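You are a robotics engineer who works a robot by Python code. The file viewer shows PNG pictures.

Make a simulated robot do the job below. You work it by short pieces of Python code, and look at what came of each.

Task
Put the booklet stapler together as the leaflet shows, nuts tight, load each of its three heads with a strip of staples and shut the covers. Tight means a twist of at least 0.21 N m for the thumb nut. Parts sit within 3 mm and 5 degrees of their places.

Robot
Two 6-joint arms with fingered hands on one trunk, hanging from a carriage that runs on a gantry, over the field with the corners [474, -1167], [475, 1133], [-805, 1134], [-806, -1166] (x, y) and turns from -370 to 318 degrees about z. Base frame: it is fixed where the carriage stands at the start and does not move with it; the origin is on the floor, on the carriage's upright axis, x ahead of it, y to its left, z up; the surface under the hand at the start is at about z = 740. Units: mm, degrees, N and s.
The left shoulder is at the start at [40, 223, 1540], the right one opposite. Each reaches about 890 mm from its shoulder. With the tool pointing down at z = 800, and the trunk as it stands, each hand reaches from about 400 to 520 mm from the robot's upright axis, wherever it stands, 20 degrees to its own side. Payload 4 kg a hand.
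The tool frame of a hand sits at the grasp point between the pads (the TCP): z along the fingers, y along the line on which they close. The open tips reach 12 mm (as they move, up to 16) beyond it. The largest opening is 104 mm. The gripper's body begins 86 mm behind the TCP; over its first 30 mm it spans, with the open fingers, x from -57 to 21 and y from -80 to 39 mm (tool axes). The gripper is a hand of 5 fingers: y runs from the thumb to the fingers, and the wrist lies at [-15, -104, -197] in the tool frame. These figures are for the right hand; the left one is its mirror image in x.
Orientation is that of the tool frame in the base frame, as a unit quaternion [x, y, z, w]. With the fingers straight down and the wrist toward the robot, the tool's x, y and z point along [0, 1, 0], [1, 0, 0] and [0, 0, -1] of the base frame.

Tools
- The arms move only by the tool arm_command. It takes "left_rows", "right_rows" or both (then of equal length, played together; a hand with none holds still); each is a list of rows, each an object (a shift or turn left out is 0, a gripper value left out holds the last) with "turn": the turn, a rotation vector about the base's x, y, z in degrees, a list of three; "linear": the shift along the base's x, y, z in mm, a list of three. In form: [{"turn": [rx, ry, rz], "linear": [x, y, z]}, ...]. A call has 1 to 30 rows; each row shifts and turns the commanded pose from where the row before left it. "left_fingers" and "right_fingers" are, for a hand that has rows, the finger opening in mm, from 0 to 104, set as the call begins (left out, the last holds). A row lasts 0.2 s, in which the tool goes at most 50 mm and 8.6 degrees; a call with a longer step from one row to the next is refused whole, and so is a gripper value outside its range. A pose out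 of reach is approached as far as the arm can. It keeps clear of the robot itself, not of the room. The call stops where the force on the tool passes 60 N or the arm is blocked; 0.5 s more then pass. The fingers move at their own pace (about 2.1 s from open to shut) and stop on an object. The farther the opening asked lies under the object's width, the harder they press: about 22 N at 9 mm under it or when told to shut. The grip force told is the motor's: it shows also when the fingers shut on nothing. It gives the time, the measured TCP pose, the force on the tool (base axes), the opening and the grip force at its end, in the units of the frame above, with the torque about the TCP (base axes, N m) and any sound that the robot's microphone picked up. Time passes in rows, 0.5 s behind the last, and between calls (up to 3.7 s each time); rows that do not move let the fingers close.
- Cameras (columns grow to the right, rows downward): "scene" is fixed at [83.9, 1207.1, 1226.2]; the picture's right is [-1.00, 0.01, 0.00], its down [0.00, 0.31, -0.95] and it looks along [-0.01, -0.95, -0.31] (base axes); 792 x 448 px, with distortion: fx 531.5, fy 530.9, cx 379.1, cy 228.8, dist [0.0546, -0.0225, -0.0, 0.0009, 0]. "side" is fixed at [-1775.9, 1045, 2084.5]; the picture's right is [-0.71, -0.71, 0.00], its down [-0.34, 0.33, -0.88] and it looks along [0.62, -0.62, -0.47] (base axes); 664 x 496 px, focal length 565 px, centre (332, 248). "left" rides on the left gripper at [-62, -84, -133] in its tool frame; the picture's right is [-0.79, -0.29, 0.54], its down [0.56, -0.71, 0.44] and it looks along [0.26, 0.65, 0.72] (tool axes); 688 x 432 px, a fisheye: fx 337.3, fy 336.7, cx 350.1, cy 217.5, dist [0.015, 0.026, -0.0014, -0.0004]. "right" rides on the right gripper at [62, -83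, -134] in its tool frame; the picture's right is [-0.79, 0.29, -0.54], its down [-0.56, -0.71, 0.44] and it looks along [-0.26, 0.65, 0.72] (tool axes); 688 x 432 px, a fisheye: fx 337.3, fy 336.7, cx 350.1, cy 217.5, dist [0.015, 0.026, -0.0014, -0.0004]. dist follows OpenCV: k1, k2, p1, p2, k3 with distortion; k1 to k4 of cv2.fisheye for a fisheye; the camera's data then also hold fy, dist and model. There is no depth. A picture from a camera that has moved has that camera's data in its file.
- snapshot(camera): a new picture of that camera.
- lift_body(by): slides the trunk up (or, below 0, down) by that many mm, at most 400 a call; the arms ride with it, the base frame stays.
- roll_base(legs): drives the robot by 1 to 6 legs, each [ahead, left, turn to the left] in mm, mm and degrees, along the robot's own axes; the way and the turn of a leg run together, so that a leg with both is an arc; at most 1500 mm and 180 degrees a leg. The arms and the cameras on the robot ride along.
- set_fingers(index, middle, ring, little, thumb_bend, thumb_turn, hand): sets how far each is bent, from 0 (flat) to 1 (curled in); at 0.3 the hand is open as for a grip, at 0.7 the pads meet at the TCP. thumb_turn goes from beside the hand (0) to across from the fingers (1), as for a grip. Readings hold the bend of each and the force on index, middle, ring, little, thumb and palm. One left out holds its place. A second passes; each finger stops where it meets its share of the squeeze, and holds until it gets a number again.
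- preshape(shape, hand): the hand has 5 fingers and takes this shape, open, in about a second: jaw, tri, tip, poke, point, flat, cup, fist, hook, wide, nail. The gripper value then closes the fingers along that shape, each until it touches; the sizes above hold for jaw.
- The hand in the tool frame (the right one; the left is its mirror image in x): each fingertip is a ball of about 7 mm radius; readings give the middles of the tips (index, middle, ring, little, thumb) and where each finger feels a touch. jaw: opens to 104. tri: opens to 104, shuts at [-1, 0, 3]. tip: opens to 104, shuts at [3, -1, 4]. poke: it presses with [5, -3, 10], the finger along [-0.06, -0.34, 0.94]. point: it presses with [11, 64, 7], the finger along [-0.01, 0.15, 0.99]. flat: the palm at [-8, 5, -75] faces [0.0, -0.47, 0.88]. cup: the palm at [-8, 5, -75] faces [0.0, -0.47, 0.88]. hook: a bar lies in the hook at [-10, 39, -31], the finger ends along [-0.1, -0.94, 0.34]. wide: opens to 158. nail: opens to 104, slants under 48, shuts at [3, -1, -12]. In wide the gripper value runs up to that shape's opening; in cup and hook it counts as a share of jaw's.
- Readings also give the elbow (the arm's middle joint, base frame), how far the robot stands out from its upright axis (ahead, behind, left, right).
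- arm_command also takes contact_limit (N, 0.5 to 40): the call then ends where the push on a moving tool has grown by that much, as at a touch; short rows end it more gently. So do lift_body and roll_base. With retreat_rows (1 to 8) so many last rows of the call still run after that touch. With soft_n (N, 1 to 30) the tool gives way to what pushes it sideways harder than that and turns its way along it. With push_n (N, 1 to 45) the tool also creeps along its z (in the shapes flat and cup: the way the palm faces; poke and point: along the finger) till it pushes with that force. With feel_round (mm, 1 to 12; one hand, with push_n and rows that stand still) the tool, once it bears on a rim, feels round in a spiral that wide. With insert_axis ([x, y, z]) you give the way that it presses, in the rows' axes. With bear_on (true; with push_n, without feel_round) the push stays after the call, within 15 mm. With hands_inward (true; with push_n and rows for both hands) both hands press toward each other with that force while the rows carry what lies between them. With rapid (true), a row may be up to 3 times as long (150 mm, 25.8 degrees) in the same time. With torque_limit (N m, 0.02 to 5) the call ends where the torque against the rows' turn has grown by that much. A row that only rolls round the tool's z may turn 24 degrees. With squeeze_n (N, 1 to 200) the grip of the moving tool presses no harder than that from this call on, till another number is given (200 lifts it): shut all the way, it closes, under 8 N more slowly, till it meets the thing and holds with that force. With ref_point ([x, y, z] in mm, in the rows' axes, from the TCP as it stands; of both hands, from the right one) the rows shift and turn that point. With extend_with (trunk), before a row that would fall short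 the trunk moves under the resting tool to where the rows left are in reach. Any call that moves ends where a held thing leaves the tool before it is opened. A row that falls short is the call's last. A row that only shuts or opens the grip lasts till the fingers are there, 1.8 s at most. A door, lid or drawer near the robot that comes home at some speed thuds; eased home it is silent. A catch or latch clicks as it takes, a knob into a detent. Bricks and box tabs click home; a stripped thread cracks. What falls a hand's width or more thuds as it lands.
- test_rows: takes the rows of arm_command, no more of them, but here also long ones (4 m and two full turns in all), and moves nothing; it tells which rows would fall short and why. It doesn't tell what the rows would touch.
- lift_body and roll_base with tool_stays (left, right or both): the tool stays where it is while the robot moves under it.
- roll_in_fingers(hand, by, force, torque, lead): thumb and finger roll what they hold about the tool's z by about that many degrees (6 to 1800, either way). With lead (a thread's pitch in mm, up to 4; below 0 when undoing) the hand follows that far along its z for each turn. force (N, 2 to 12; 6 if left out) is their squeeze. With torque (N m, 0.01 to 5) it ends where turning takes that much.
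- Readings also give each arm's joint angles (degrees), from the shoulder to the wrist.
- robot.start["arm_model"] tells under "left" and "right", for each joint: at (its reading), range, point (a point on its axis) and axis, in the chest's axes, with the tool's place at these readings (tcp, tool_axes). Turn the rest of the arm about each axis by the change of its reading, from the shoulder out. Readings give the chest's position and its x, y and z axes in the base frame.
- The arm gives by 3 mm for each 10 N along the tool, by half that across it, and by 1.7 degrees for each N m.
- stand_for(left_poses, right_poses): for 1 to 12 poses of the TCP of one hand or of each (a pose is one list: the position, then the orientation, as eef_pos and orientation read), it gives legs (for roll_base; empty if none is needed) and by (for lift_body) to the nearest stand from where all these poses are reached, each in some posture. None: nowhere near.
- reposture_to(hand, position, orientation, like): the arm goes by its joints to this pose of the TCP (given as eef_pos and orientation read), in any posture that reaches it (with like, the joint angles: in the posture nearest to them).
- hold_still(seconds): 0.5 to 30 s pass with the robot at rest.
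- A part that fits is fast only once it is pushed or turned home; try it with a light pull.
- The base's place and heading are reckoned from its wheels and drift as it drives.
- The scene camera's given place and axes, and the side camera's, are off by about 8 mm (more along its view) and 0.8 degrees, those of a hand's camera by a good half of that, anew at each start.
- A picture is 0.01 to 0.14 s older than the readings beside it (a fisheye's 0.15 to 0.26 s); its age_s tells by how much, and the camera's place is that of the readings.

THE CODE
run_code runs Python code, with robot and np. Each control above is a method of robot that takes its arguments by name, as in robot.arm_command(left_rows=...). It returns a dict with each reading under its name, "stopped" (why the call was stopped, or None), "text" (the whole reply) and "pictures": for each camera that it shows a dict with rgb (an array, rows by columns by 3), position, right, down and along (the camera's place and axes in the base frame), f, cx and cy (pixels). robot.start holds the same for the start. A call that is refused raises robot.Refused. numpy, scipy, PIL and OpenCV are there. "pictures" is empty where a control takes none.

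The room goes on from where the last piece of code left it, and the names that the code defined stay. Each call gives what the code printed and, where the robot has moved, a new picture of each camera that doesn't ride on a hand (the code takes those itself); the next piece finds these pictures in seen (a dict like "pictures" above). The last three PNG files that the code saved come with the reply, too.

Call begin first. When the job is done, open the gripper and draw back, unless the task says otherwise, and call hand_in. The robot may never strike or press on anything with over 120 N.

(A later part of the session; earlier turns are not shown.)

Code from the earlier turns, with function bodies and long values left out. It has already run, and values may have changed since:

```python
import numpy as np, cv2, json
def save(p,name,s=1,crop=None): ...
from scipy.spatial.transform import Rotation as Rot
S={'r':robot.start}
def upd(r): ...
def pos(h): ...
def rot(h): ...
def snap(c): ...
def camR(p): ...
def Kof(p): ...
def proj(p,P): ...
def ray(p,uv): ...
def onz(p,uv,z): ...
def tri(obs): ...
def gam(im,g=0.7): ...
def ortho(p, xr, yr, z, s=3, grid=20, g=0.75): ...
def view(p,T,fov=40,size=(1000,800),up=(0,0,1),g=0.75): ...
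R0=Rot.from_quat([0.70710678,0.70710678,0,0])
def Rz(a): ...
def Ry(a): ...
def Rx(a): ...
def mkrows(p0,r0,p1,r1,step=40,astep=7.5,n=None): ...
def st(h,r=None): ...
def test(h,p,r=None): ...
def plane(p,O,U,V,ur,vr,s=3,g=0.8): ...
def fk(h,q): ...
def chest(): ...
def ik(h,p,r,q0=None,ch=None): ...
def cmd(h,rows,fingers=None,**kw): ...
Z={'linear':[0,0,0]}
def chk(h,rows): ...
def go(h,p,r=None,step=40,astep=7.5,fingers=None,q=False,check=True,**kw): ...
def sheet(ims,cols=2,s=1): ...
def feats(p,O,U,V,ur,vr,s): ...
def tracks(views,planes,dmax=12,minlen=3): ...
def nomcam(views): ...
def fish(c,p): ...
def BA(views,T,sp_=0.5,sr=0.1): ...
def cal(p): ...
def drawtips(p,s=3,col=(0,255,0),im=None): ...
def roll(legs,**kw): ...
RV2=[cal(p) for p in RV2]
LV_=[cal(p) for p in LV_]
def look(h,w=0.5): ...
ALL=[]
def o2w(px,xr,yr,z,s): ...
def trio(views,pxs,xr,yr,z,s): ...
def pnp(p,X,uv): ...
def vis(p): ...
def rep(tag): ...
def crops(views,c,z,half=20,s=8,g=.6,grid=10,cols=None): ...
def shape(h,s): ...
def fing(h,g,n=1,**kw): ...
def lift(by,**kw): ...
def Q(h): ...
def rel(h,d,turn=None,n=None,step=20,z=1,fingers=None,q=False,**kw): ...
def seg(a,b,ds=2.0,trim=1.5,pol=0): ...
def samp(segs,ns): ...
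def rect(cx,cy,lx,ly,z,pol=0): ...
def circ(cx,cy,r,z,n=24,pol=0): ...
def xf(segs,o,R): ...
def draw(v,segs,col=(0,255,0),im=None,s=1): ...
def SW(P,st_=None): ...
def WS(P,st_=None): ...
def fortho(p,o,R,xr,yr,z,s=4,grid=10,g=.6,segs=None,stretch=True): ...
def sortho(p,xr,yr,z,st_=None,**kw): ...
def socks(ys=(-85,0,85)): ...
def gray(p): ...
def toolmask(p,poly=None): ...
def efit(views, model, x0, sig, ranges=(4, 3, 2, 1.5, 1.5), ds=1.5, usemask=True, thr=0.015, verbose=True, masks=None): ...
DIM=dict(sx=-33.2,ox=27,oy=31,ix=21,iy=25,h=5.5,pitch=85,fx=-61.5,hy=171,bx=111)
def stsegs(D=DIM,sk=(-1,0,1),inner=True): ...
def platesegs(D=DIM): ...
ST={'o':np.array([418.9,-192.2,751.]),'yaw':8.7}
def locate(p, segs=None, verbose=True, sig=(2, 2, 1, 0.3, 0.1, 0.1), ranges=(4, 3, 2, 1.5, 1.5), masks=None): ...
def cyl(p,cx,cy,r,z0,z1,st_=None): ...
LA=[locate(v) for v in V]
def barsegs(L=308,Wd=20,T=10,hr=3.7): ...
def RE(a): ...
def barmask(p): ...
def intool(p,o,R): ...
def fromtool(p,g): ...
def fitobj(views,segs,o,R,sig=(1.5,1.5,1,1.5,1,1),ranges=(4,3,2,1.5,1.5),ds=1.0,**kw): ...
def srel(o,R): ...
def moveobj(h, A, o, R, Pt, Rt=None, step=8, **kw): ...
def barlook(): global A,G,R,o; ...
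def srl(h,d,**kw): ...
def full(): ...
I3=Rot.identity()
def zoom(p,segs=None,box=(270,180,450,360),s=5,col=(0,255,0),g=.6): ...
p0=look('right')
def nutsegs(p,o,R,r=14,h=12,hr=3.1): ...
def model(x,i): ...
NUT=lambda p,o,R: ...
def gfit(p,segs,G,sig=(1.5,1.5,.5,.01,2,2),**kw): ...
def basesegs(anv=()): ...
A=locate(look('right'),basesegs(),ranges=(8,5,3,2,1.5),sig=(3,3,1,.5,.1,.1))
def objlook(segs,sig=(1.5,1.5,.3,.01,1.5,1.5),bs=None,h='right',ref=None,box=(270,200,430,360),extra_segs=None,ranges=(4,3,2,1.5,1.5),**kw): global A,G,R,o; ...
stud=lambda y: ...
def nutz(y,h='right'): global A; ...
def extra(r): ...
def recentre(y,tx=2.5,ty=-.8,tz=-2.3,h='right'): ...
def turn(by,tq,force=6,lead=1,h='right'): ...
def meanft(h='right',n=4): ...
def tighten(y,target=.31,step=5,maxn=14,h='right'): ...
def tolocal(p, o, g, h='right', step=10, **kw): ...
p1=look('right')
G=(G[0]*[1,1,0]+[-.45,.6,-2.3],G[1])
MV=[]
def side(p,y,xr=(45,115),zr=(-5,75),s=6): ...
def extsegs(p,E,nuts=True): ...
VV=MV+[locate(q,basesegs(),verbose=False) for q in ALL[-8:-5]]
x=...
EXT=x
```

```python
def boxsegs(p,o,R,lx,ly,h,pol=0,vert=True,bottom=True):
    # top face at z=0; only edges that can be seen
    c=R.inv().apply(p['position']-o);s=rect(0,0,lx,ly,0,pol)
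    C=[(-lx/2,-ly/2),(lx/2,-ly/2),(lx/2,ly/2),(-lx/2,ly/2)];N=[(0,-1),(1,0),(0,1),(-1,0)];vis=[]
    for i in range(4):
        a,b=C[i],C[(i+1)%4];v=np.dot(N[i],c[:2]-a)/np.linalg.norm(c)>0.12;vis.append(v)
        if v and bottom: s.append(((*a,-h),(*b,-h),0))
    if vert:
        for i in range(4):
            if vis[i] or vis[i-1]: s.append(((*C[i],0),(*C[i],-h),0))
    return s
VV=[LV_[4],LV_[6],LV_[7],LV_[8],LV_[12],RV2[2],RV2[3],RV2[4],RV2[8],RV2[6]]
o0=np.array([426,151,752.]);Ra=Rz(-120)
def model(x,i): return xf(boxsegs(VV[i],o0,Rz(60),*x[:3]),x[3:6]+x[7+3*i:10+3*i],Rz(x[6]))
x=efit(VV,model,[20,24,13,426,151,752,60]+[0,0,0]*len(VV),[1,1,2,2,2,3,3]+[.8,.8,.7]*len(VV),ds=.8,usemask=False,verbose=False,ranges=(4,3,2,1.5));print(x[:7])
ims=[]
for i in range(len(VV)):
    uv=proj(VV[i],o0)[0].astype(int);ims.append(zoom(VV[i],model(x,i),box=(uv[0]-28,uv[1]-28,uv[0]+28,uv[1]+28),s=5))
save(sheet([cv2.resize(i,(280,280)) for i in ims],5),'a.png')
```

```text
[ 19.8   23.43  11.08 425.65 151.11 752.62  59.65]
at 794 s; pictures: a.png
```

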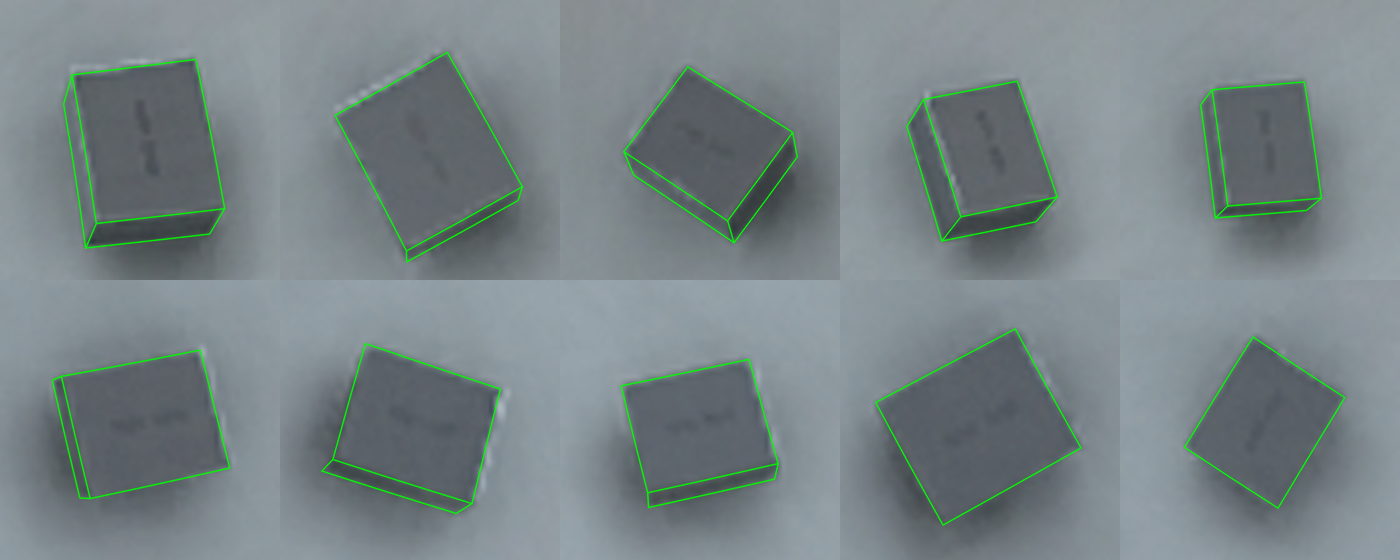

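```python
print(Q('right'))
ch=(np.array([0,0,1400.]),I3)
for yw in [-80,-45,0,50,99]:
    for wx,wy in [(330,-280),(400,-280),(400,-340)]:
        q=np.array([-8,0,0,93,0,-47,0.])
        for a in np.linspace(0,yw,6):
            Rr=Rz(a)*R0;P=np.array([wx,wy,0])-Rr.apply([-15,-104,-197]);P[2]=765
            q,e,pts=ik('right',P,Rr,q,ch)
        print(yw,(wx,wy),P,q.round(0),round(e,1),'elbow',pts[3].round(0))
```

```text
[9.7, -5.2, 0.0, 87.0, 32.0, -94.6, -85.7]
-80 (330, -280) [ 362.83 -379.82  765.  ] [ -6.   1.   0.  77. -38. -69.  94.] 0.0 elbow [  35. -229. 1055.]
-80 (400, -280) [ 432.83 -379.82  765.  ] [  6.   1.   0.  63. -39. -68.  95.] 0.0 elbow [ 108. -229. 1061.]
-80 (400, -340) [ 432.83 -439.82  765.  ] [  7.   8.   0.  61. -32. -65.  93.] 0.0 elbow [ 113. -268. 1065.]
-45 (330, -280) [ 414.15 -342.93  765.  ] [ -6.   1.   0.  78. -34. -49.  63.] 0.0 elbow [  35. -227. 1055.]
-45 (400, -280) [ 484.15 -342.93  765.  ] [  6.   1.   0.  64. -34. -48.  63.] 0.0 elbow [ 107. -227. 1061.]
-45 (400, -340) [ 484.15 -402.93  765.  ] [  7.   7.   0.  62. -26. -46.  60.] 0.0 elbow [ 112. -266. 1065.]
0 (330, -280) [ 434. -265.  765.] [ -6.  -1.   0.  84.  -1. -41.   0.] 0.0 elbow [  33. -218. 1055.]
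0 (400, -280) [ 504. -265.  765.] [  6.  -1.   0.  71.  -1. -40.   0.] 0.0 elbow [ 105. -219. 1061.]
0 (400, -340) [ 504. -325.  765.] [  7.   7.   0.  70.   9. -40.  -3.] 0.0 elbow [ 109. -262. 1064.]
50 (330, -280) [ 385.36 -190.69  765.  ] [ -7.   1.   0.  91.  32. -62. -59.] 0.0 elbow [  28. -227. 1055.]
50 (400, -280) [ 455.36 -190.69  765.  ] [  5.   1.   0.  79.  32. -62. -60.] 0.0 elbow [ 100. -226. 1060.]
50 (400, -340) [ 455.36 -250.69  765.  ] [  6.   8.   0.  77.  41. -62. -62.] 0.0 elbow [ 103. -273. 1064.]
99 (330, -280) [ 298.92 -179.63  765.  ] [  -7.    1.    0.   92.   38.  -92. -100.] 0.0 elbow [  28. -230. 1055.]
99 (400, -280) [ 368.92 -179.63  765.  ] [   5.    1.    0.   79.   37.  -91. -101.] 0.0 elbow [ 100. -229. 1060.]
99 (400, -340) [ 368.92 -239.63  765.  ] [   6.    9.    0.   78.   45.  -91. -103.] 0.0 elbow [ 103. -276. 1064.]
at 794 s; pictures: none, as the robot has not moved
```

```python
def hit(c,P,box):
    o,R,lo,hi=box;a=R.inv().apply(c-o);b=R.inv().apply(P-o);d=b-a
    with np.errstate(divide='ignore',invalid='ignore'):
        t1=(np.array(lo)-a)/d;t2=(np.array(hi)-a)/d
    tn=np.minimum(t1,t2).max(1);tf=np.maximum(t1,t2).min(1)
    return (tn<tf)&(tn<1-1e-3)&(tf>0)
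def cull(c,segs,boxes,L=6):
    out=[]
    for a,b,pol in segs:
        a=np.array(a,float);b=np.array(b,float);n=int(max(1,np.round(np.linalg.norm(b-a)/L)))
        P=np.linspace(a,b,2*n+1);h=np.zeros(len(P),bool)
        for bx in boxes: h|=hit(c,P,bx)
        ok=[not h[2*i:2*i+3].any() for i in range(n)];i=0
        while i<n:
            if ok[i]:
                j=i
                while j<n and ok[j]: j+=1
                out.append((P[2*i],P[2*j],pol));i=j
            else: i+=1
    return out
Z3=np.zeros(3)
FILL=set();OCC=[]   # occluder boxes in the stapler frame
def sbox(lo,hi): return (Z3,I3,lo,hi)
def stmodel(p,held=None):
    c=WS(p['position']);s=[]
    for k in (-1,0,1):
        s+=rect(DIM['sx'],k*85,DIM['ox'],DIM['oy'],DIM['h'],1)
        if k not in FILL: s+=rect(DIM['sx'],k*85,DIM['ix'],DIM['iy'],DIM['h'],-1)
    bx=list(OCC)+[sbox((-44.2,k*85-13,0),(-22.2,k*85+13,14)) for k in FILL]
    if held is not None: bx.append((WS(held[0]),Rz(-ST['yaw'])*held[1],held[2],held[3]))
    nb=[sbox((-14,y-14,12),(14,y+14,29)) for y in (-140,140)]
    e=extsegs(p,EXT,nuts=False)
    out=cull(c,s+e,bx+nb)
    out+=cull(c,extsegs(p,EXT)[5:],bx)
    return out
def loc(p,held=None,ranges=(4,3,2,1.5,1.5),**kw):
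    return locate(p,stmodel(p,held),ranges=ranges,verbose=False,**kw)
for q in MV[:5]:
    print(loc(q)['corr'])
def stand(P,R,h='right',w=(380,-310),tol=50):
    W_=np.array(P,float)+R.apply([-15,-104,-197]);b=np.array(S['r']['robot x, y, heading'])
    d=W_[:2]-np.array(w)-b[:2]
    if np.abs(d).max()>tol:
        dl=Rz(-b[2]).apply([d[0],d[1],0]);roll([[dl[0],dl[1],-b[2]]])
def home(R=None,z=865,h='right',w=(380,-310)):
    R=R if R is not None else rot(h);b=np.array(S['r']['robot x, y, heading'])
    P=np.array([b[0]+w[0],b[1]+w[1],0])-R.apply([-15,-104,-197]);P[2]=z;return P
ANV=lambda p,o,R: boxsegs(p,o,R,19.9,23.6,11.1)
go('right',[410,-200,865],Rz(55)*R0)
shape('right','tri');fing('right',42,squeeze_n=10)
P=np.array([479,37,800.]);Rr=Rz(54)*R0
b=S['r']['robot x, y, heading'];roll([[0,P[1]+200,0]])
stand(P,Rr);go('right',P+[0,0,20],Rr);go('right',P,Rr)
p=look('right')
o,R=fitobj([p],ANV,np.array([479,37,752.3]),Rz(144),sig=(3,3,.3,5,.01,.01),ds=.6,ranges=(8,5,3,2,1.5),usemask=False);print(o,R.as_euler('ZYX',degrees=True))
save(zoom(p,xf(ANV(p,o,R),o,R),box=(230,200,430,380),s=4),'a.png')
```

```text
[ 0.05 -0.02 -0.26 -0.04  0.06  0.02]
[ 0.08  0.01  0.15 -0.01  0.14 -0.11]
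[ 0.21 -0.03 -0.4   0.02  0.11  0.07]
[ 0.06 -0.08  0.06  0.    0.04  0.03]
[ 0.12  0.09  0.07  0.01  0.1  -0.09]
right pos [ 411.3 -200.   865. ] rpy [ 0.25 -0.04 54.98] F [-0.2, 0.5, -0.5] T [0.0, 0.01, 0.0] gap 46.1 gf 0.0 ff [0.0, 0.0, 0.0, 0.1, 0.1, 0.0] stop None
base [10.5, 179.8, 0.2] None
base [43.8, 252.1, -0.0] None
right pos [477.8  36.5 820.6] rpy [ 0.14 -0.07 54.  ] F [0.0, 0.0, -1.0] T [-0.04, -0.01, -0.02] gap 42.8 gf 0.1 ff [0.1, 0.0, 0.0, 0.0, 0.0, 0.0] stop None
right pos [477.9  38.3 800.7] rpy [ 0.14 -0.07 54.  ] F [-1.3, 0.9, 1.1] T [0.02, 0.0, 0.03] gap 42.8 gf 0.0 ff [0.0, 0.1, 0.0, 0.1, 0.1, 0.0] stop None
efit n [218] of [261] med px 0.23 x [ 1.43 -1.26 -0.22  0.65 -0.   -0.  ] sd [0.15 0.07 0.28 0.37 0.01 0.01]
[480.43  35.74 752.08] [144.65   0.     0.  ]
at 804 s; pictures: scene, side, a.png
```

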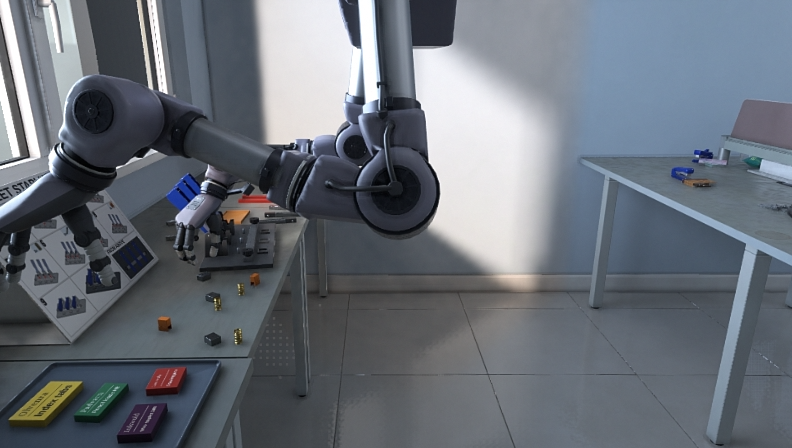

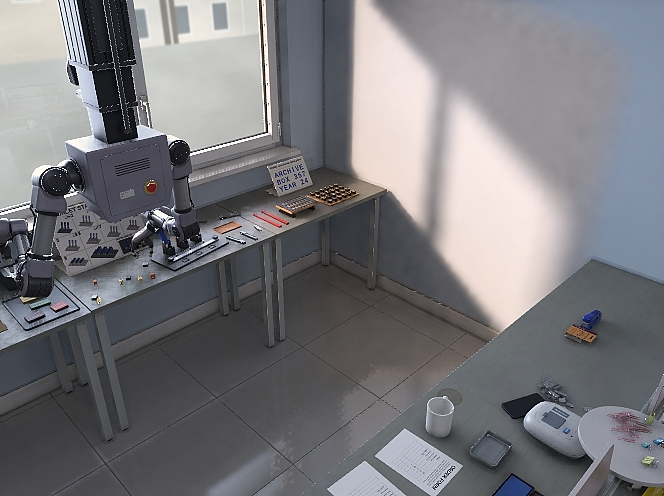

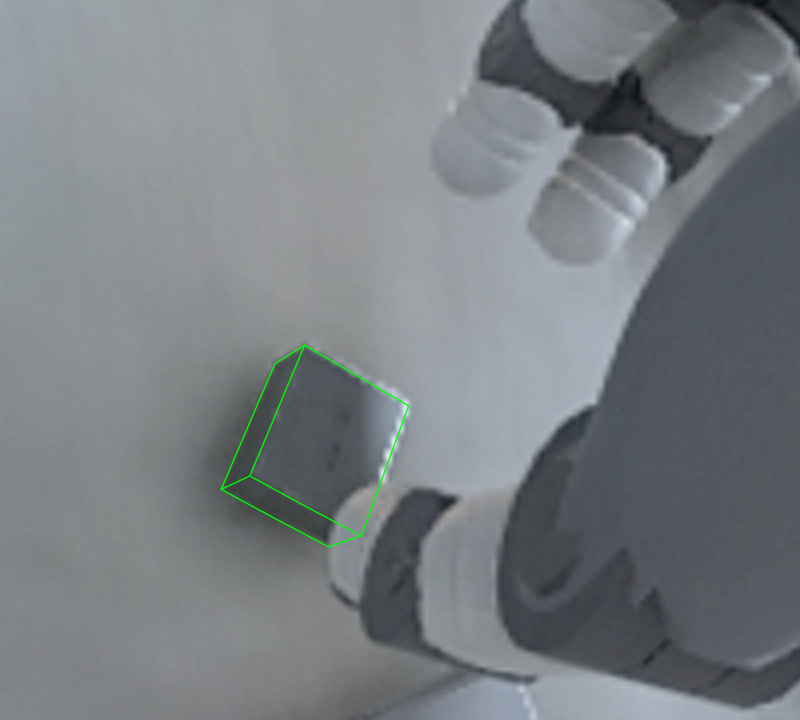

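```python
def yawof(R): return R.as_euler('ZYX',degrees=True)[0]
def align(p,o,R,yoff,g,h='right',step=10):
    # bring the tool to yaw(R)+yoff, upright, with o at tool coordinates g
    Rt=Rz(yawof(R)+yoff)*R0;d=o-Rt.apply(g)-p['tcp'];t=(Rt*Rot.from_quat(p['q']).inv()).as_rotvec(degrees=True)
    return rel(h,d,turn=t,step=step,q=True,z=2)
def tfit(p,segs,o,R,ztop,sy=3,ranges=(5,3,2,1.5),**kw):
    kw.setdefault('usemask',False)
    return fitobj([p],segs,np.r_[o[:2],ztop],Rz(yawof(R)),sig=(3,3,.3,sy,.01,.01),ds=.6,ranges=ranges,verbose=False,**kw)
def pick(p,segs,o,R,ztop,yoff,gxy,hover,up,close,sq,h='right',sy=3,box=(270,180,450,360),touch=True):
    global G,p0,p1
    sg=lambda p,o,R: xf(segs(p,o,R) if callable(segs) else segs,o,R)
    align(p,o,R,yoff,[*gxy,hover])
    p=look(h);o,R=tfit(p,segs,o,R,ztop,sy);g=intool(p,o,R)[0];print('hover',o,yawof(R),g)
    a=zoom(p,sg(p,o,R),box=box,s=3);save(a,'a.png')
    assert np.hypot(g[0]-gxy[0],g[1]-gxy[1])<3.5
    align(p,o,R,yoff,[*gxy,g[2]-2])
    dz=pos(h)[2]-748
    r=rel(h,[0,0,-dz],n=int(dz/2)+1,z=0,contact_limit=2.5)
    assert r['stopped'] and pos(h)[2]<755.5
    rel(h,[0,0,up],q=True)
    fing(h,close,n=4,squeeze_n=sq);st(h)
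    p0=look(h);o,R=tfit(p0,segs,o,R,ztop,sy,usemask=False);G=intool(p0,o,R);print('gripped',G[0],yawof(R)+yoff-yawof(Rot.from_quat(p0['q'])*R0.inv()),p0['tips'])
    b=zoom(p0,sg(p0,o,R),box=box,s=3)
    rel(h,[0,0,30],n=5)
    p1=look(h);o,R=gfit(p1,segs,G,sig=(1.5,1.5,.3,2,2,2),verbose=False);G=intool(p1,o,R);print('lifted',G[0],R.as_euler('ZYX',degrees=True),S['r'][h+'_finger forces'])
    save(np.hstack([a,b,zoom(p1,sg(p1,o,R),box=box,s=3)]),'a.png')
pick(p,ANV,o,R,752.3,-90,(-.8,-.7),16,2.5,10,10)
```

```text
hover [478.92  34.97 752.73] 144.86968769658728 [ 0.8   0.   16.07]
  >> stopped in row 10 (right hand): the force on the tool changed by as much as was asked; the commanded pose now lies on the row's line, as far along as the tool got
right pos [482.1  36.5 752.9] rpy [-0.18 -0.18 54.83] F [-0.3, 0.0, -0.2] T [0.0, 0.0, 0.03] gap 42.9 gf 0.2 ff [0.1, 0.0, 0.0, 0.1, 0.4, 0.0] stop stopped in row 10 (right hand): the force on the tool changed by as much as was asked; the commanded pose now lies on the row's line, as far along as the tool got
right pos [480.1  36.8 753.2] rpy [-0.22 -0.43 55.09] F [0.7, 0.2, 0.0] T [-0.02, 0.01, -0.01] gap 21.0 gf 10.1 ff [4.0, 4.2, 0.0, 0.0, 8.2, 0.0] stop None
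gripped [-0.05 -0.45  0.85] -0.91961266527899 [[7.6, 17.3, 4.7], [-10.4, 16.5, 3.7], [-27.2, -5.0, -64.5], [-42.1, -7.3, -70.0], [-0.2, -17.2, 1.9]]
right pos [480.8  36.7 783.3] rpy [-0.26 -0.32 54.98] F [0.4, 0.3, -0.4] T [-0.01, 0.01, -0.01] gap 21.0 gf 10.3 ff [4.0, 4.2, 0.1, 0.0, 8.1, 0.0] stop None
lifted [-0.23 -0.31  0.83] [143.94  -3.22   2.26] [4.0, 4.2, 0.0, 0.0, 8.1, 0.1]
at 814 s; pictures: scene, side, a.png
```

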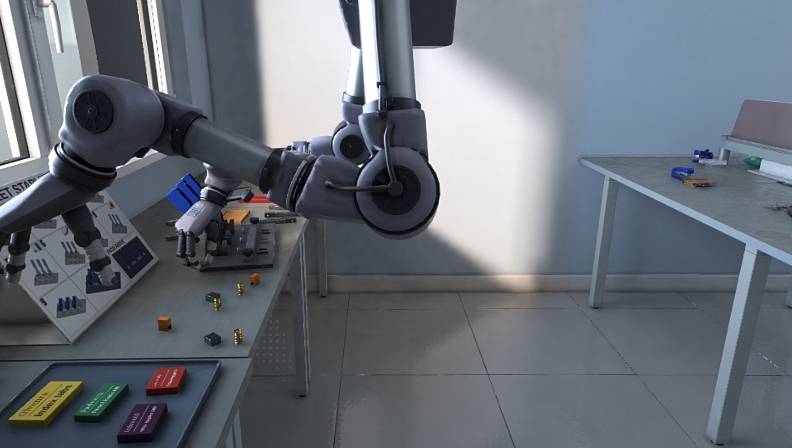

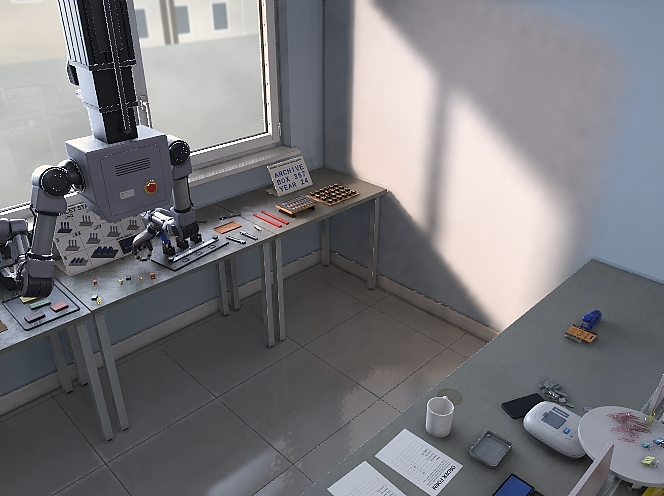

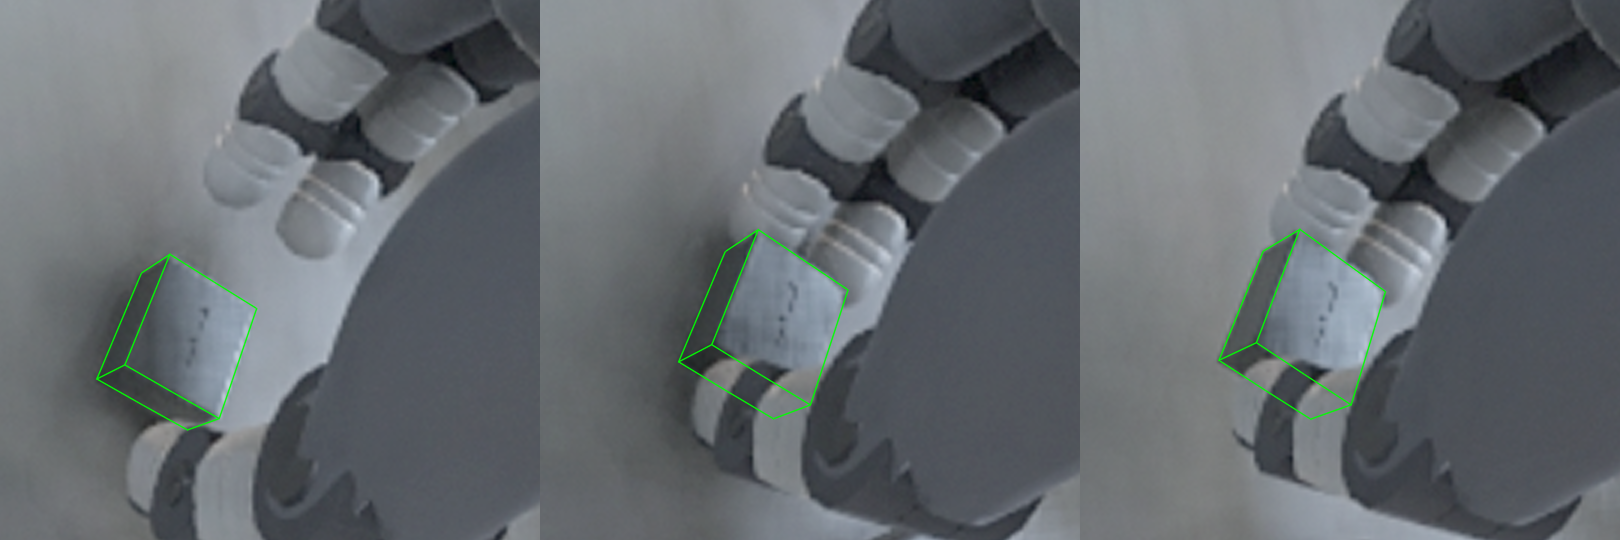

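```python
def thumbmask(p):
    t=proj(p,p['tcp']+Rot.from_quat(p['q']).apply(p['tips'][4]))[0]
    P=np.array([(-19,20),(-20,-3),(-15,-15),(-3,-18),(5,-16),(21,-16),(32,-24),(43,-29),(48,-52),(75,-95),(110,-115),(350,-115),(350,120),(250,110),(160,20),(90,50),(20,35)])+t
    m=full();cv2.fillPoly(m,[np.round(P).astype(np.int32)],0);return m
def gfit(p,segs,G,sig=(1.5,1.5,.3,2,.5,.5),**kw):
    o,R=fromtool(p,G);kw.setdefault('ds',.6)
    return fitobj([p],segs,o,R,sig=sig,masks=[thumbmask(p)],**kw)
def tfit(p,segs,o,R,ztop,sy=3,ranges=(5,3,2,1.5),**kw):
    return fitobj([p],segs,np.r_[o[:2],ztop],Rz(yawof(R)),sig=(3,3,.3,sy,.01,.01),ds=.6,ranges=ranges,verbose=False,masks=[thumbmask(p)])
o,R=tfit(p0,ANV,np.array([480,36,0]),Rz(144),752.3);G=intool(p0,o,R);print(G[0],yawof(R))
GZ=G
def objlook(segs,box3,sig=(1.5,1.5,.1,2,.5,.5),h='right',box=(270,200,430,360),extra_segs=None,ranges=(4,3,2,1.5,1.5),lsig=(2,2,1,.3,.1,.1),oranges=(3,2,1.5,1.5),show=True,keep=True):
    global A,o,R,G
    p=look(h);o,R=fromtool(p,G)
    A=loc(p,(o,R,*box3),ranges=ranges,sig=lsig)
    o,R=gfit(A,segs,G,sig=sig,verbose=False,ranges=oranges);g=intool(A,o,R)
    if not keep: G=g
    sg=segs(A,o,R) if callable(segs) else segs
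    print('obj',*srel(o,R),'in tool',g[0],'corr',A['corr'][:4],'F',S['r'][h+'_mean force'],'ff',S['r'][h+'_finger forces'])
    if show:
        ms=xf(stmodel(A,(o,R,*box3))+(extra_segs(A) if extra_segs else []),ST['o'],Rz(ST['yaw']))
        im=cv2.resize(gam(A['rgb'],.6),None,fx=5,fy=5,interpolation=cv2.INTER_CUBIC);draw(A,xf(sg,o,R),(0,255,0),im,5);draw(A,ms,(255,0,0),im,5)
        im=im[box[1]*5:box[3]*5,box[0]*5:box[2]*5]
        im2=draw(A,ms,(255,0,0),None,2)[:,:900];im2=cv2.resize(im2,(int(900*im.shape[0]/864),im.shape[0]))
        save(np.hstack([im,im2]),'a.png')
AB=((-11,-13,-14),(11,13,1))
Rp=Rz(98.7)*R0
go('right',[440,30,850]);go('right',[400,-20,855],Rp)
P=SW([-33.2,85,50]);stand(P,Rp);go('right',P,Rp)
objlook(ANV,AB,ranges=(8,5,3,2,1.5),lsig=(3,3,1,.5,.1,.1))
```

```text
[-0.06 -0.33  1.01] 144.16014685838337
right pos [440.   30.9 849.9] rpy [-0.37 -0.36 54.94] F [0.2, 0.2, -0.9] T [0.01, 0.01, 0.0] gap 21.0 gf 10.4 ff [4.0, 4.2, 0.1, 0.0, 8.1, 0.1] stop None
right pos [399.7 -21.8 855.8] rpy [ 0.23 -0.02 98.83] F [-0.3, -0.1, -0.4] T [-0.02, -0.01, 0.02] gap 21.0 gf 9.9 ff [4.0, 4.1, 0.1, 0.1, 8.0, 0.0] stop None
base [24.2, 101.3, 0.0] None
right pos [ 373.8 -114.5  801.7] rpy [ 0.24  0.1  98.95] F [-0.6, 0.0, -0.1] T [0.0, 0.01, 0.01] gap 20.9 gf 10.5 ff [3.9, 4.7, 0.0, 0.0, 8.6, 0.0] stop None
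obj [-31.99  84.23  49.71] [178.67   0.17   0.29] in tool [ 0.19 -1.    1.02] corr [-0.87 -2.05 -0.03  0.13] F [0.55, -0.03, -0.71] ff [3.8, 4.9, 0.0, 0.0, 8.7, 0.0]
at 821 s; pictures: scene, side, a.png
```

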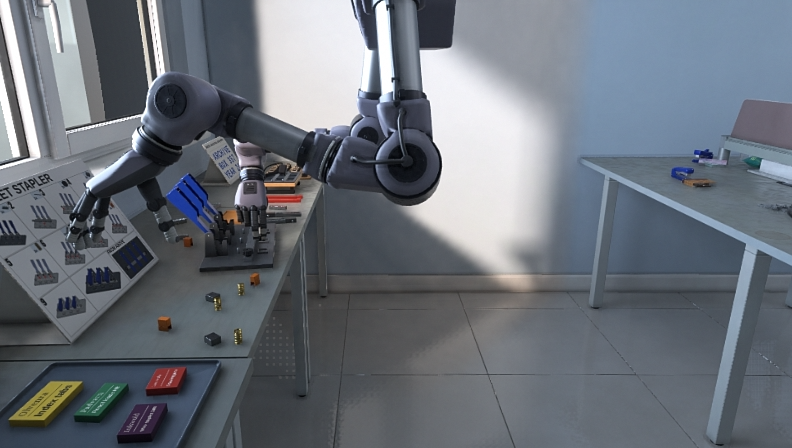

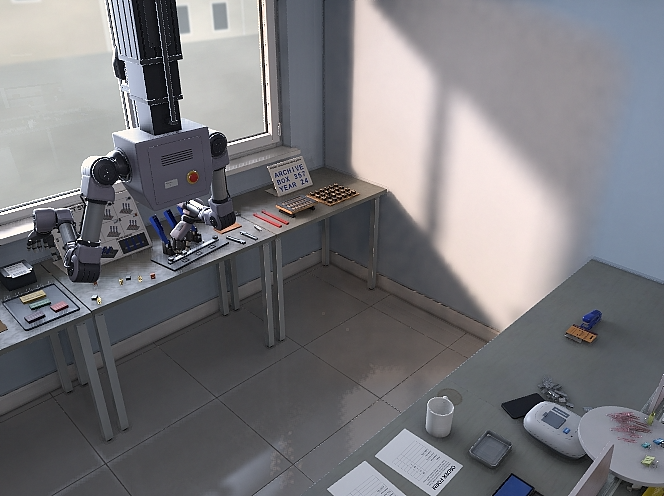

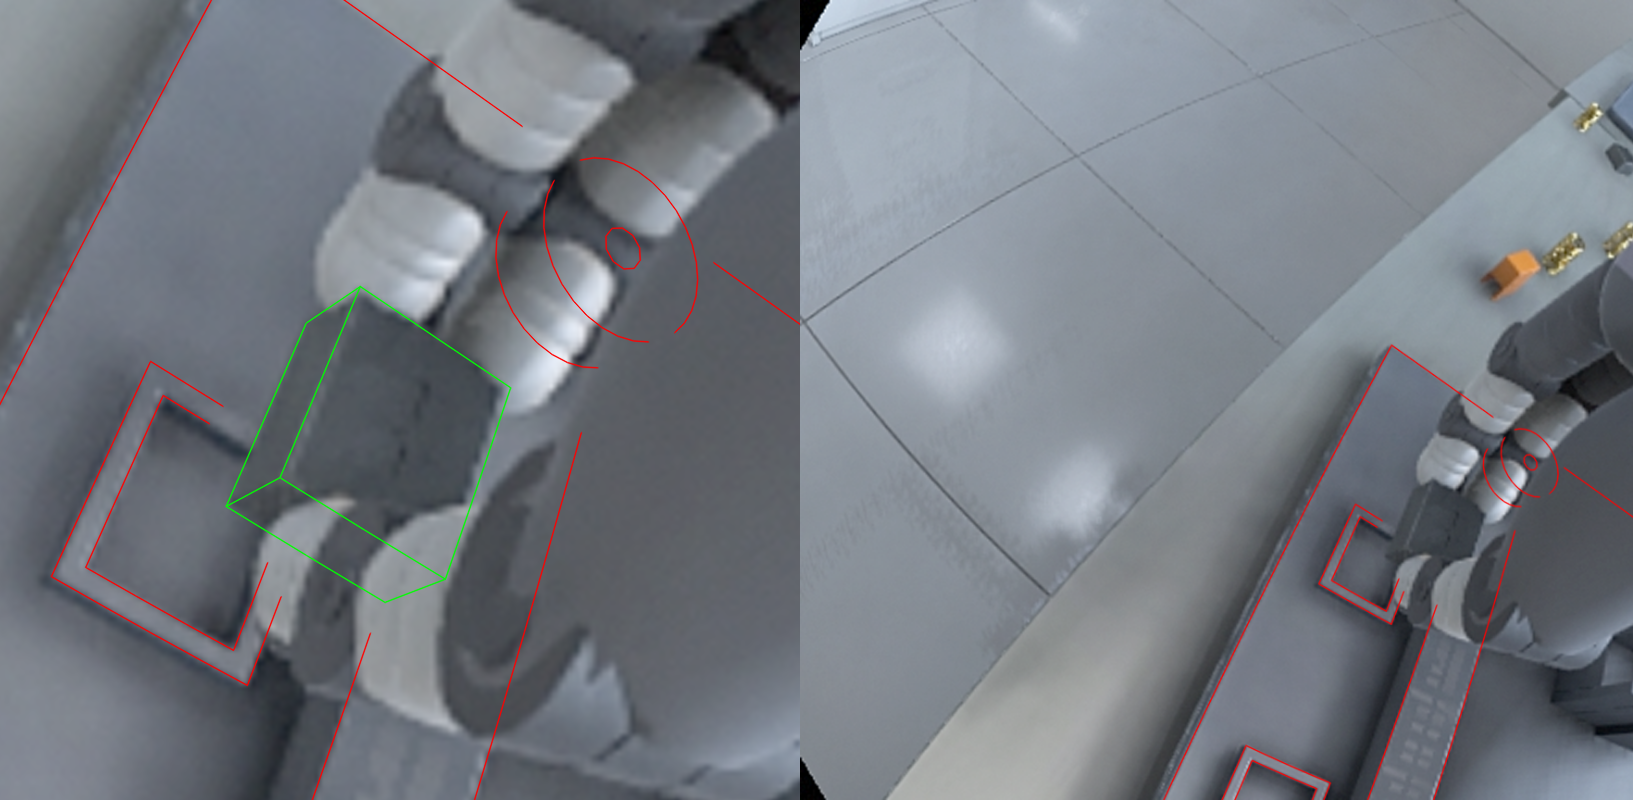

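```python
def wrap(a,m=180): return (a+m/2)%m-m/2
def corr(Pt,yawt=0,m=180,h='right',tiltfix=False,ptool=None,step=8,q=True):
    # move the held object (o,R in located view A) to stapler-frame Pt and yaw
    dy=wrap(yawt-srel(o,R)[1][0],m) if yawt is not None else 0
    if abs(dy)<0.45: dy=0
    dR=Rz(dy)
    if tiltfix:
        zz=R.apply([0,0,1]);dR=dR*Rot.from_rotvec(np.cross(zz,[0,0,1]))
    d=SW(Pt)+dR.apply(A['tcp']-o)-A['tcp']
    return rel(h,d,turn=dR.as_rotvec(degrees=True),step=step,q=q)
corr([-33.2,85,25]);objlook(ANV,AB,show=False)
corr([-33.2,85,21]);objlook(ANV,AB)
```

```text
obj [-32.65  85.03  24.99] [-179.8     0.16    0.41] in tool [ 0.28 -1.08  1.03] corr [-2.25 -1.02  1.48 -0.03] F [0.12, 0.2, -0.37] ff [3.9, 4.7, 0.1, 0.0, 8.6, 0.0]
obj [-34.08  85.5   20.33] [-179.36   -1.25    0.32] in tool [ 0.99 -0.76  1.  ] corr [-1.12  0.13  1.37 -0.08] F [-0.06, -0.31, 0.08] ff [4.1, 4.8, 0.1, 0.0, 8.8, 0.0]
at 824 s; pictures: scene, side, a.png
```

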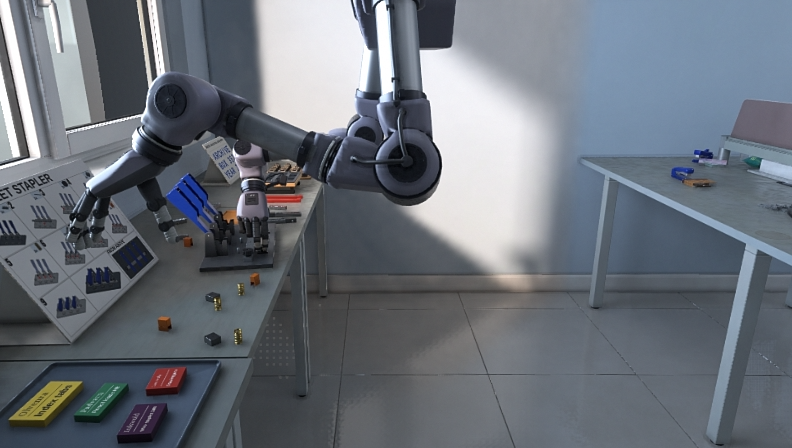

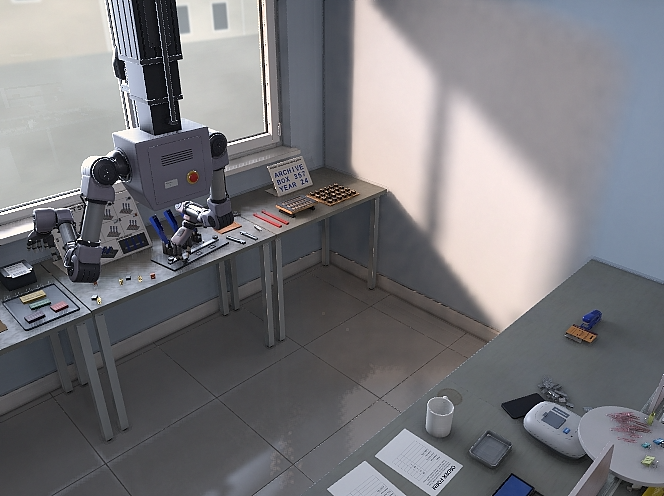

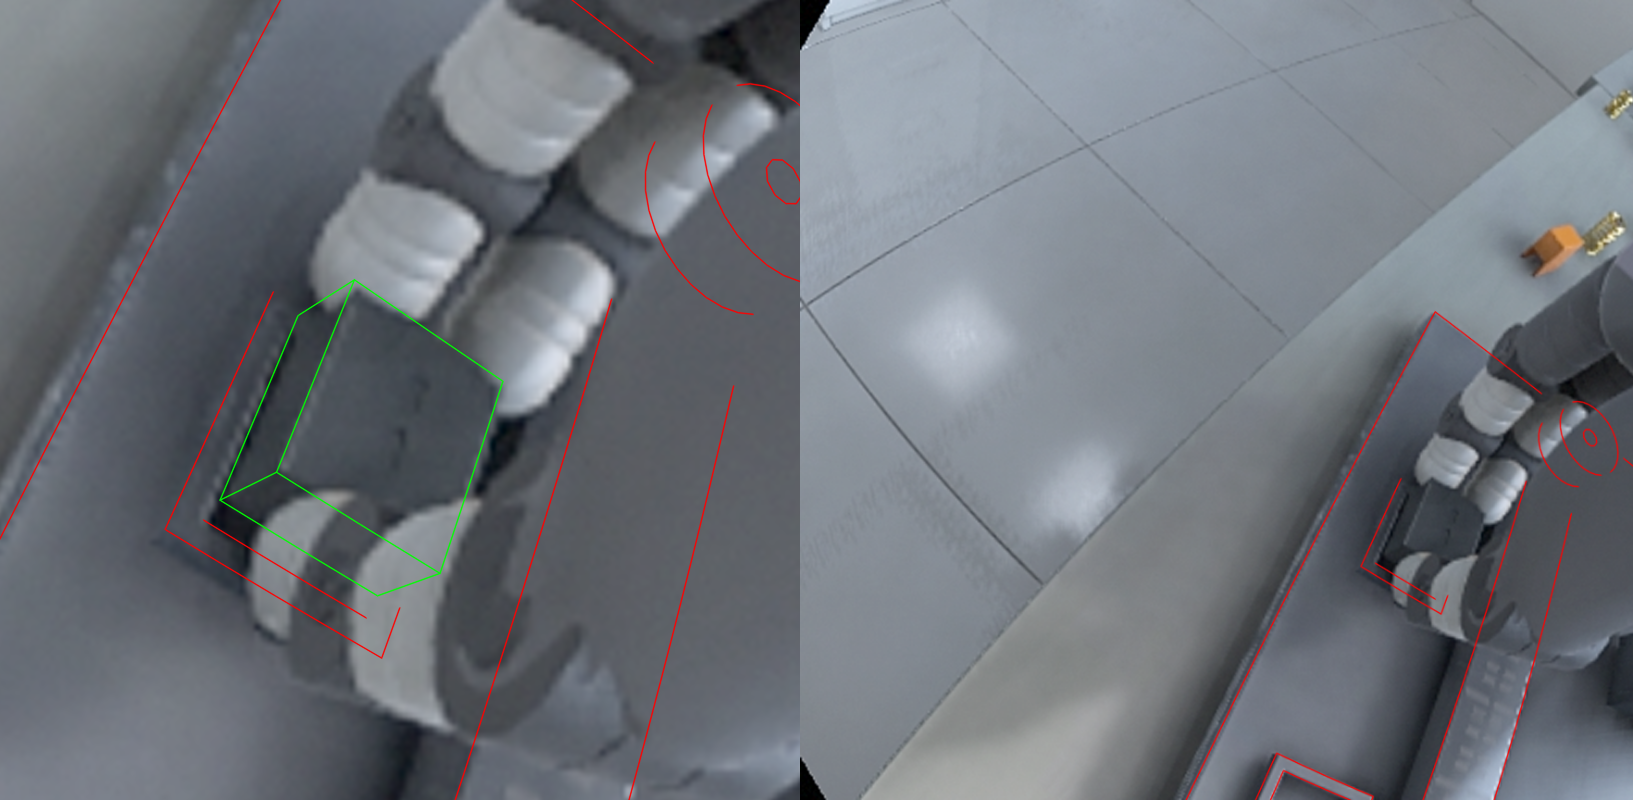

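```python
srl('right',[0.4,-0.3,0],n=1,q=True);objlook(ANV,AB,show=False)
srl('right',[0,0,-7],n=10,z=0,contact_limit=2.5);objlook(ANV,AB)
```

```text
obj [-34.06  85.49  20.33] [-179.74   -1.33    0.33] in tool [ 0.97 -0.76  0.99] corr [-1.13  0.14  1.37 -0.08] F [-0.3, 0.06, 0.01] ff [4.1, 4.7, 0.0, 0.1, 8.9, 0.1]
  >> stopped in row 3 (right hand): the force on the tool changed by as much as was asked; the commanded pose now lies on the row's line, as far along as the tool got
right pos [ 371.4 -113.4  773.1] rpy [ 0.    0.   99.98] F [-0.7, -0.2, 1.3] T [0.0, 0.01, -0.01] gap 20.2 gf 10.2 ff [4.4, 4.4, 0.0, 0.1, 8.8, 0.1] stop stopped in row 3 (right hand): the force on the tool changed by as much as was asked; the commanded pose now lies on the row's line, as far along as the tool got
obj [-33.16  85.25  20.04] [-179.71    0.3     0.25] in tool [ 0.06 -0.37  1.  ] corr [-1.82 -0.83  1.06  0.17] F [0.01, -0.12, 0.6] ff [4.1, 4.4, 0.0, 0.0, 8.8, 0.0]
at 826 s; pictures: scene, side, a.png
```

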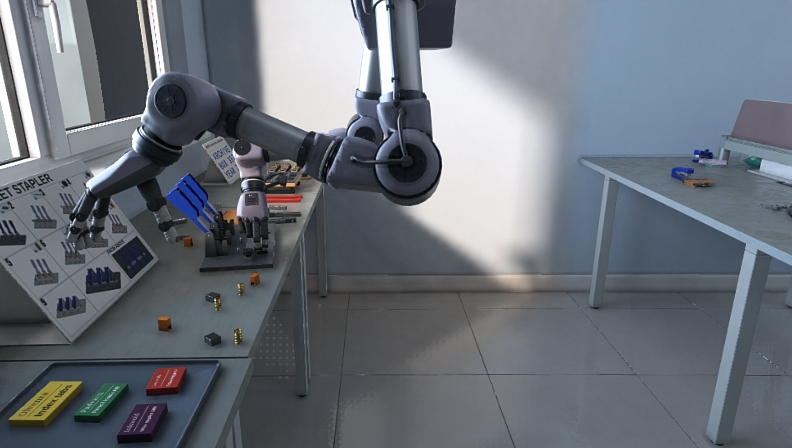

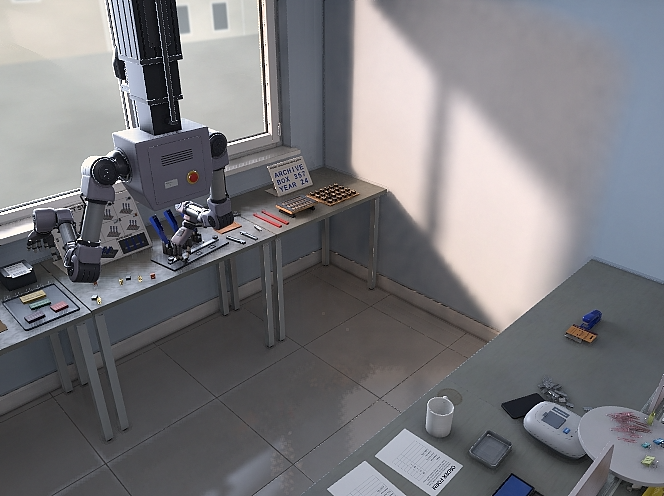

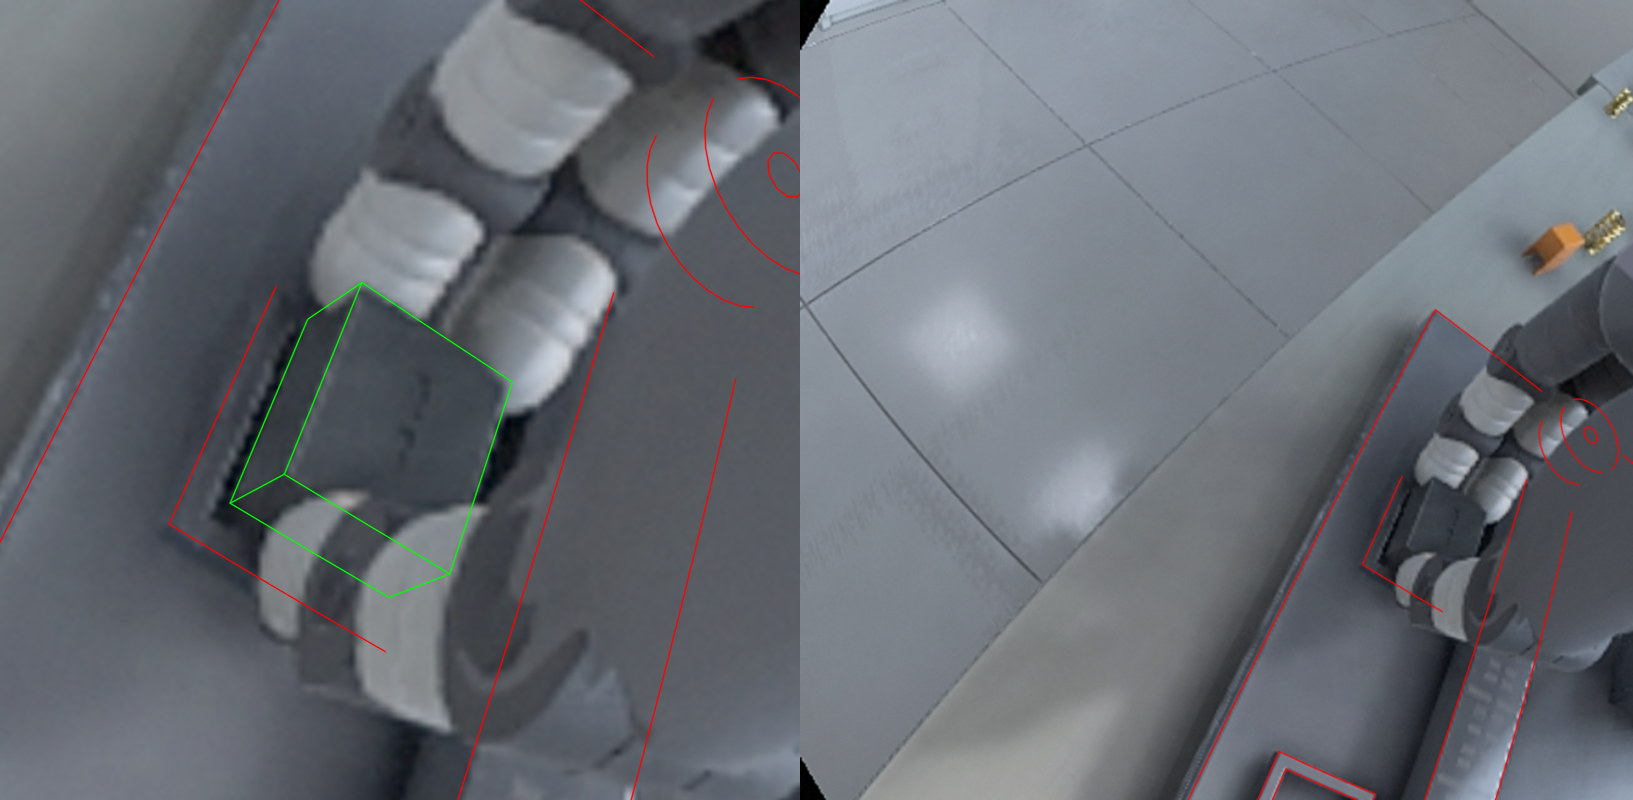

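```python
r=cmd('right',[Z]*3,push_n=3,feel_round=1.5);st('right')
objlook(ANV,AB,sig=(1.5,1.5,.1,2,2,2))
```

```text
>> the right tool went since the first touch: [0.4, -0.5, -2.0]
right pos [ 371.8 -113.1  770.7] rpy [ 0.    0.   99.98] F [-1.0, -0.8, 3.5] T [0.0, -0.01, -0.01] gap 20.6 gf 10.0 ff [4.8, 3.5, 0.0, 0.0, 8.5, 0.1] stop None
obj [-33.02  84.89  17.43] [-178.44   -3.76   -2.28] in tool [ 0.55 -0.63  0.99] corr [-1.95 -0.52  1.27 -0.17] F [-1.77, -0.43, 2.96] ff [5.0, 3.5, 0.0, 0.1, 8.5, 0.0]
at 844 s; pictures: scene, side, a.png
```

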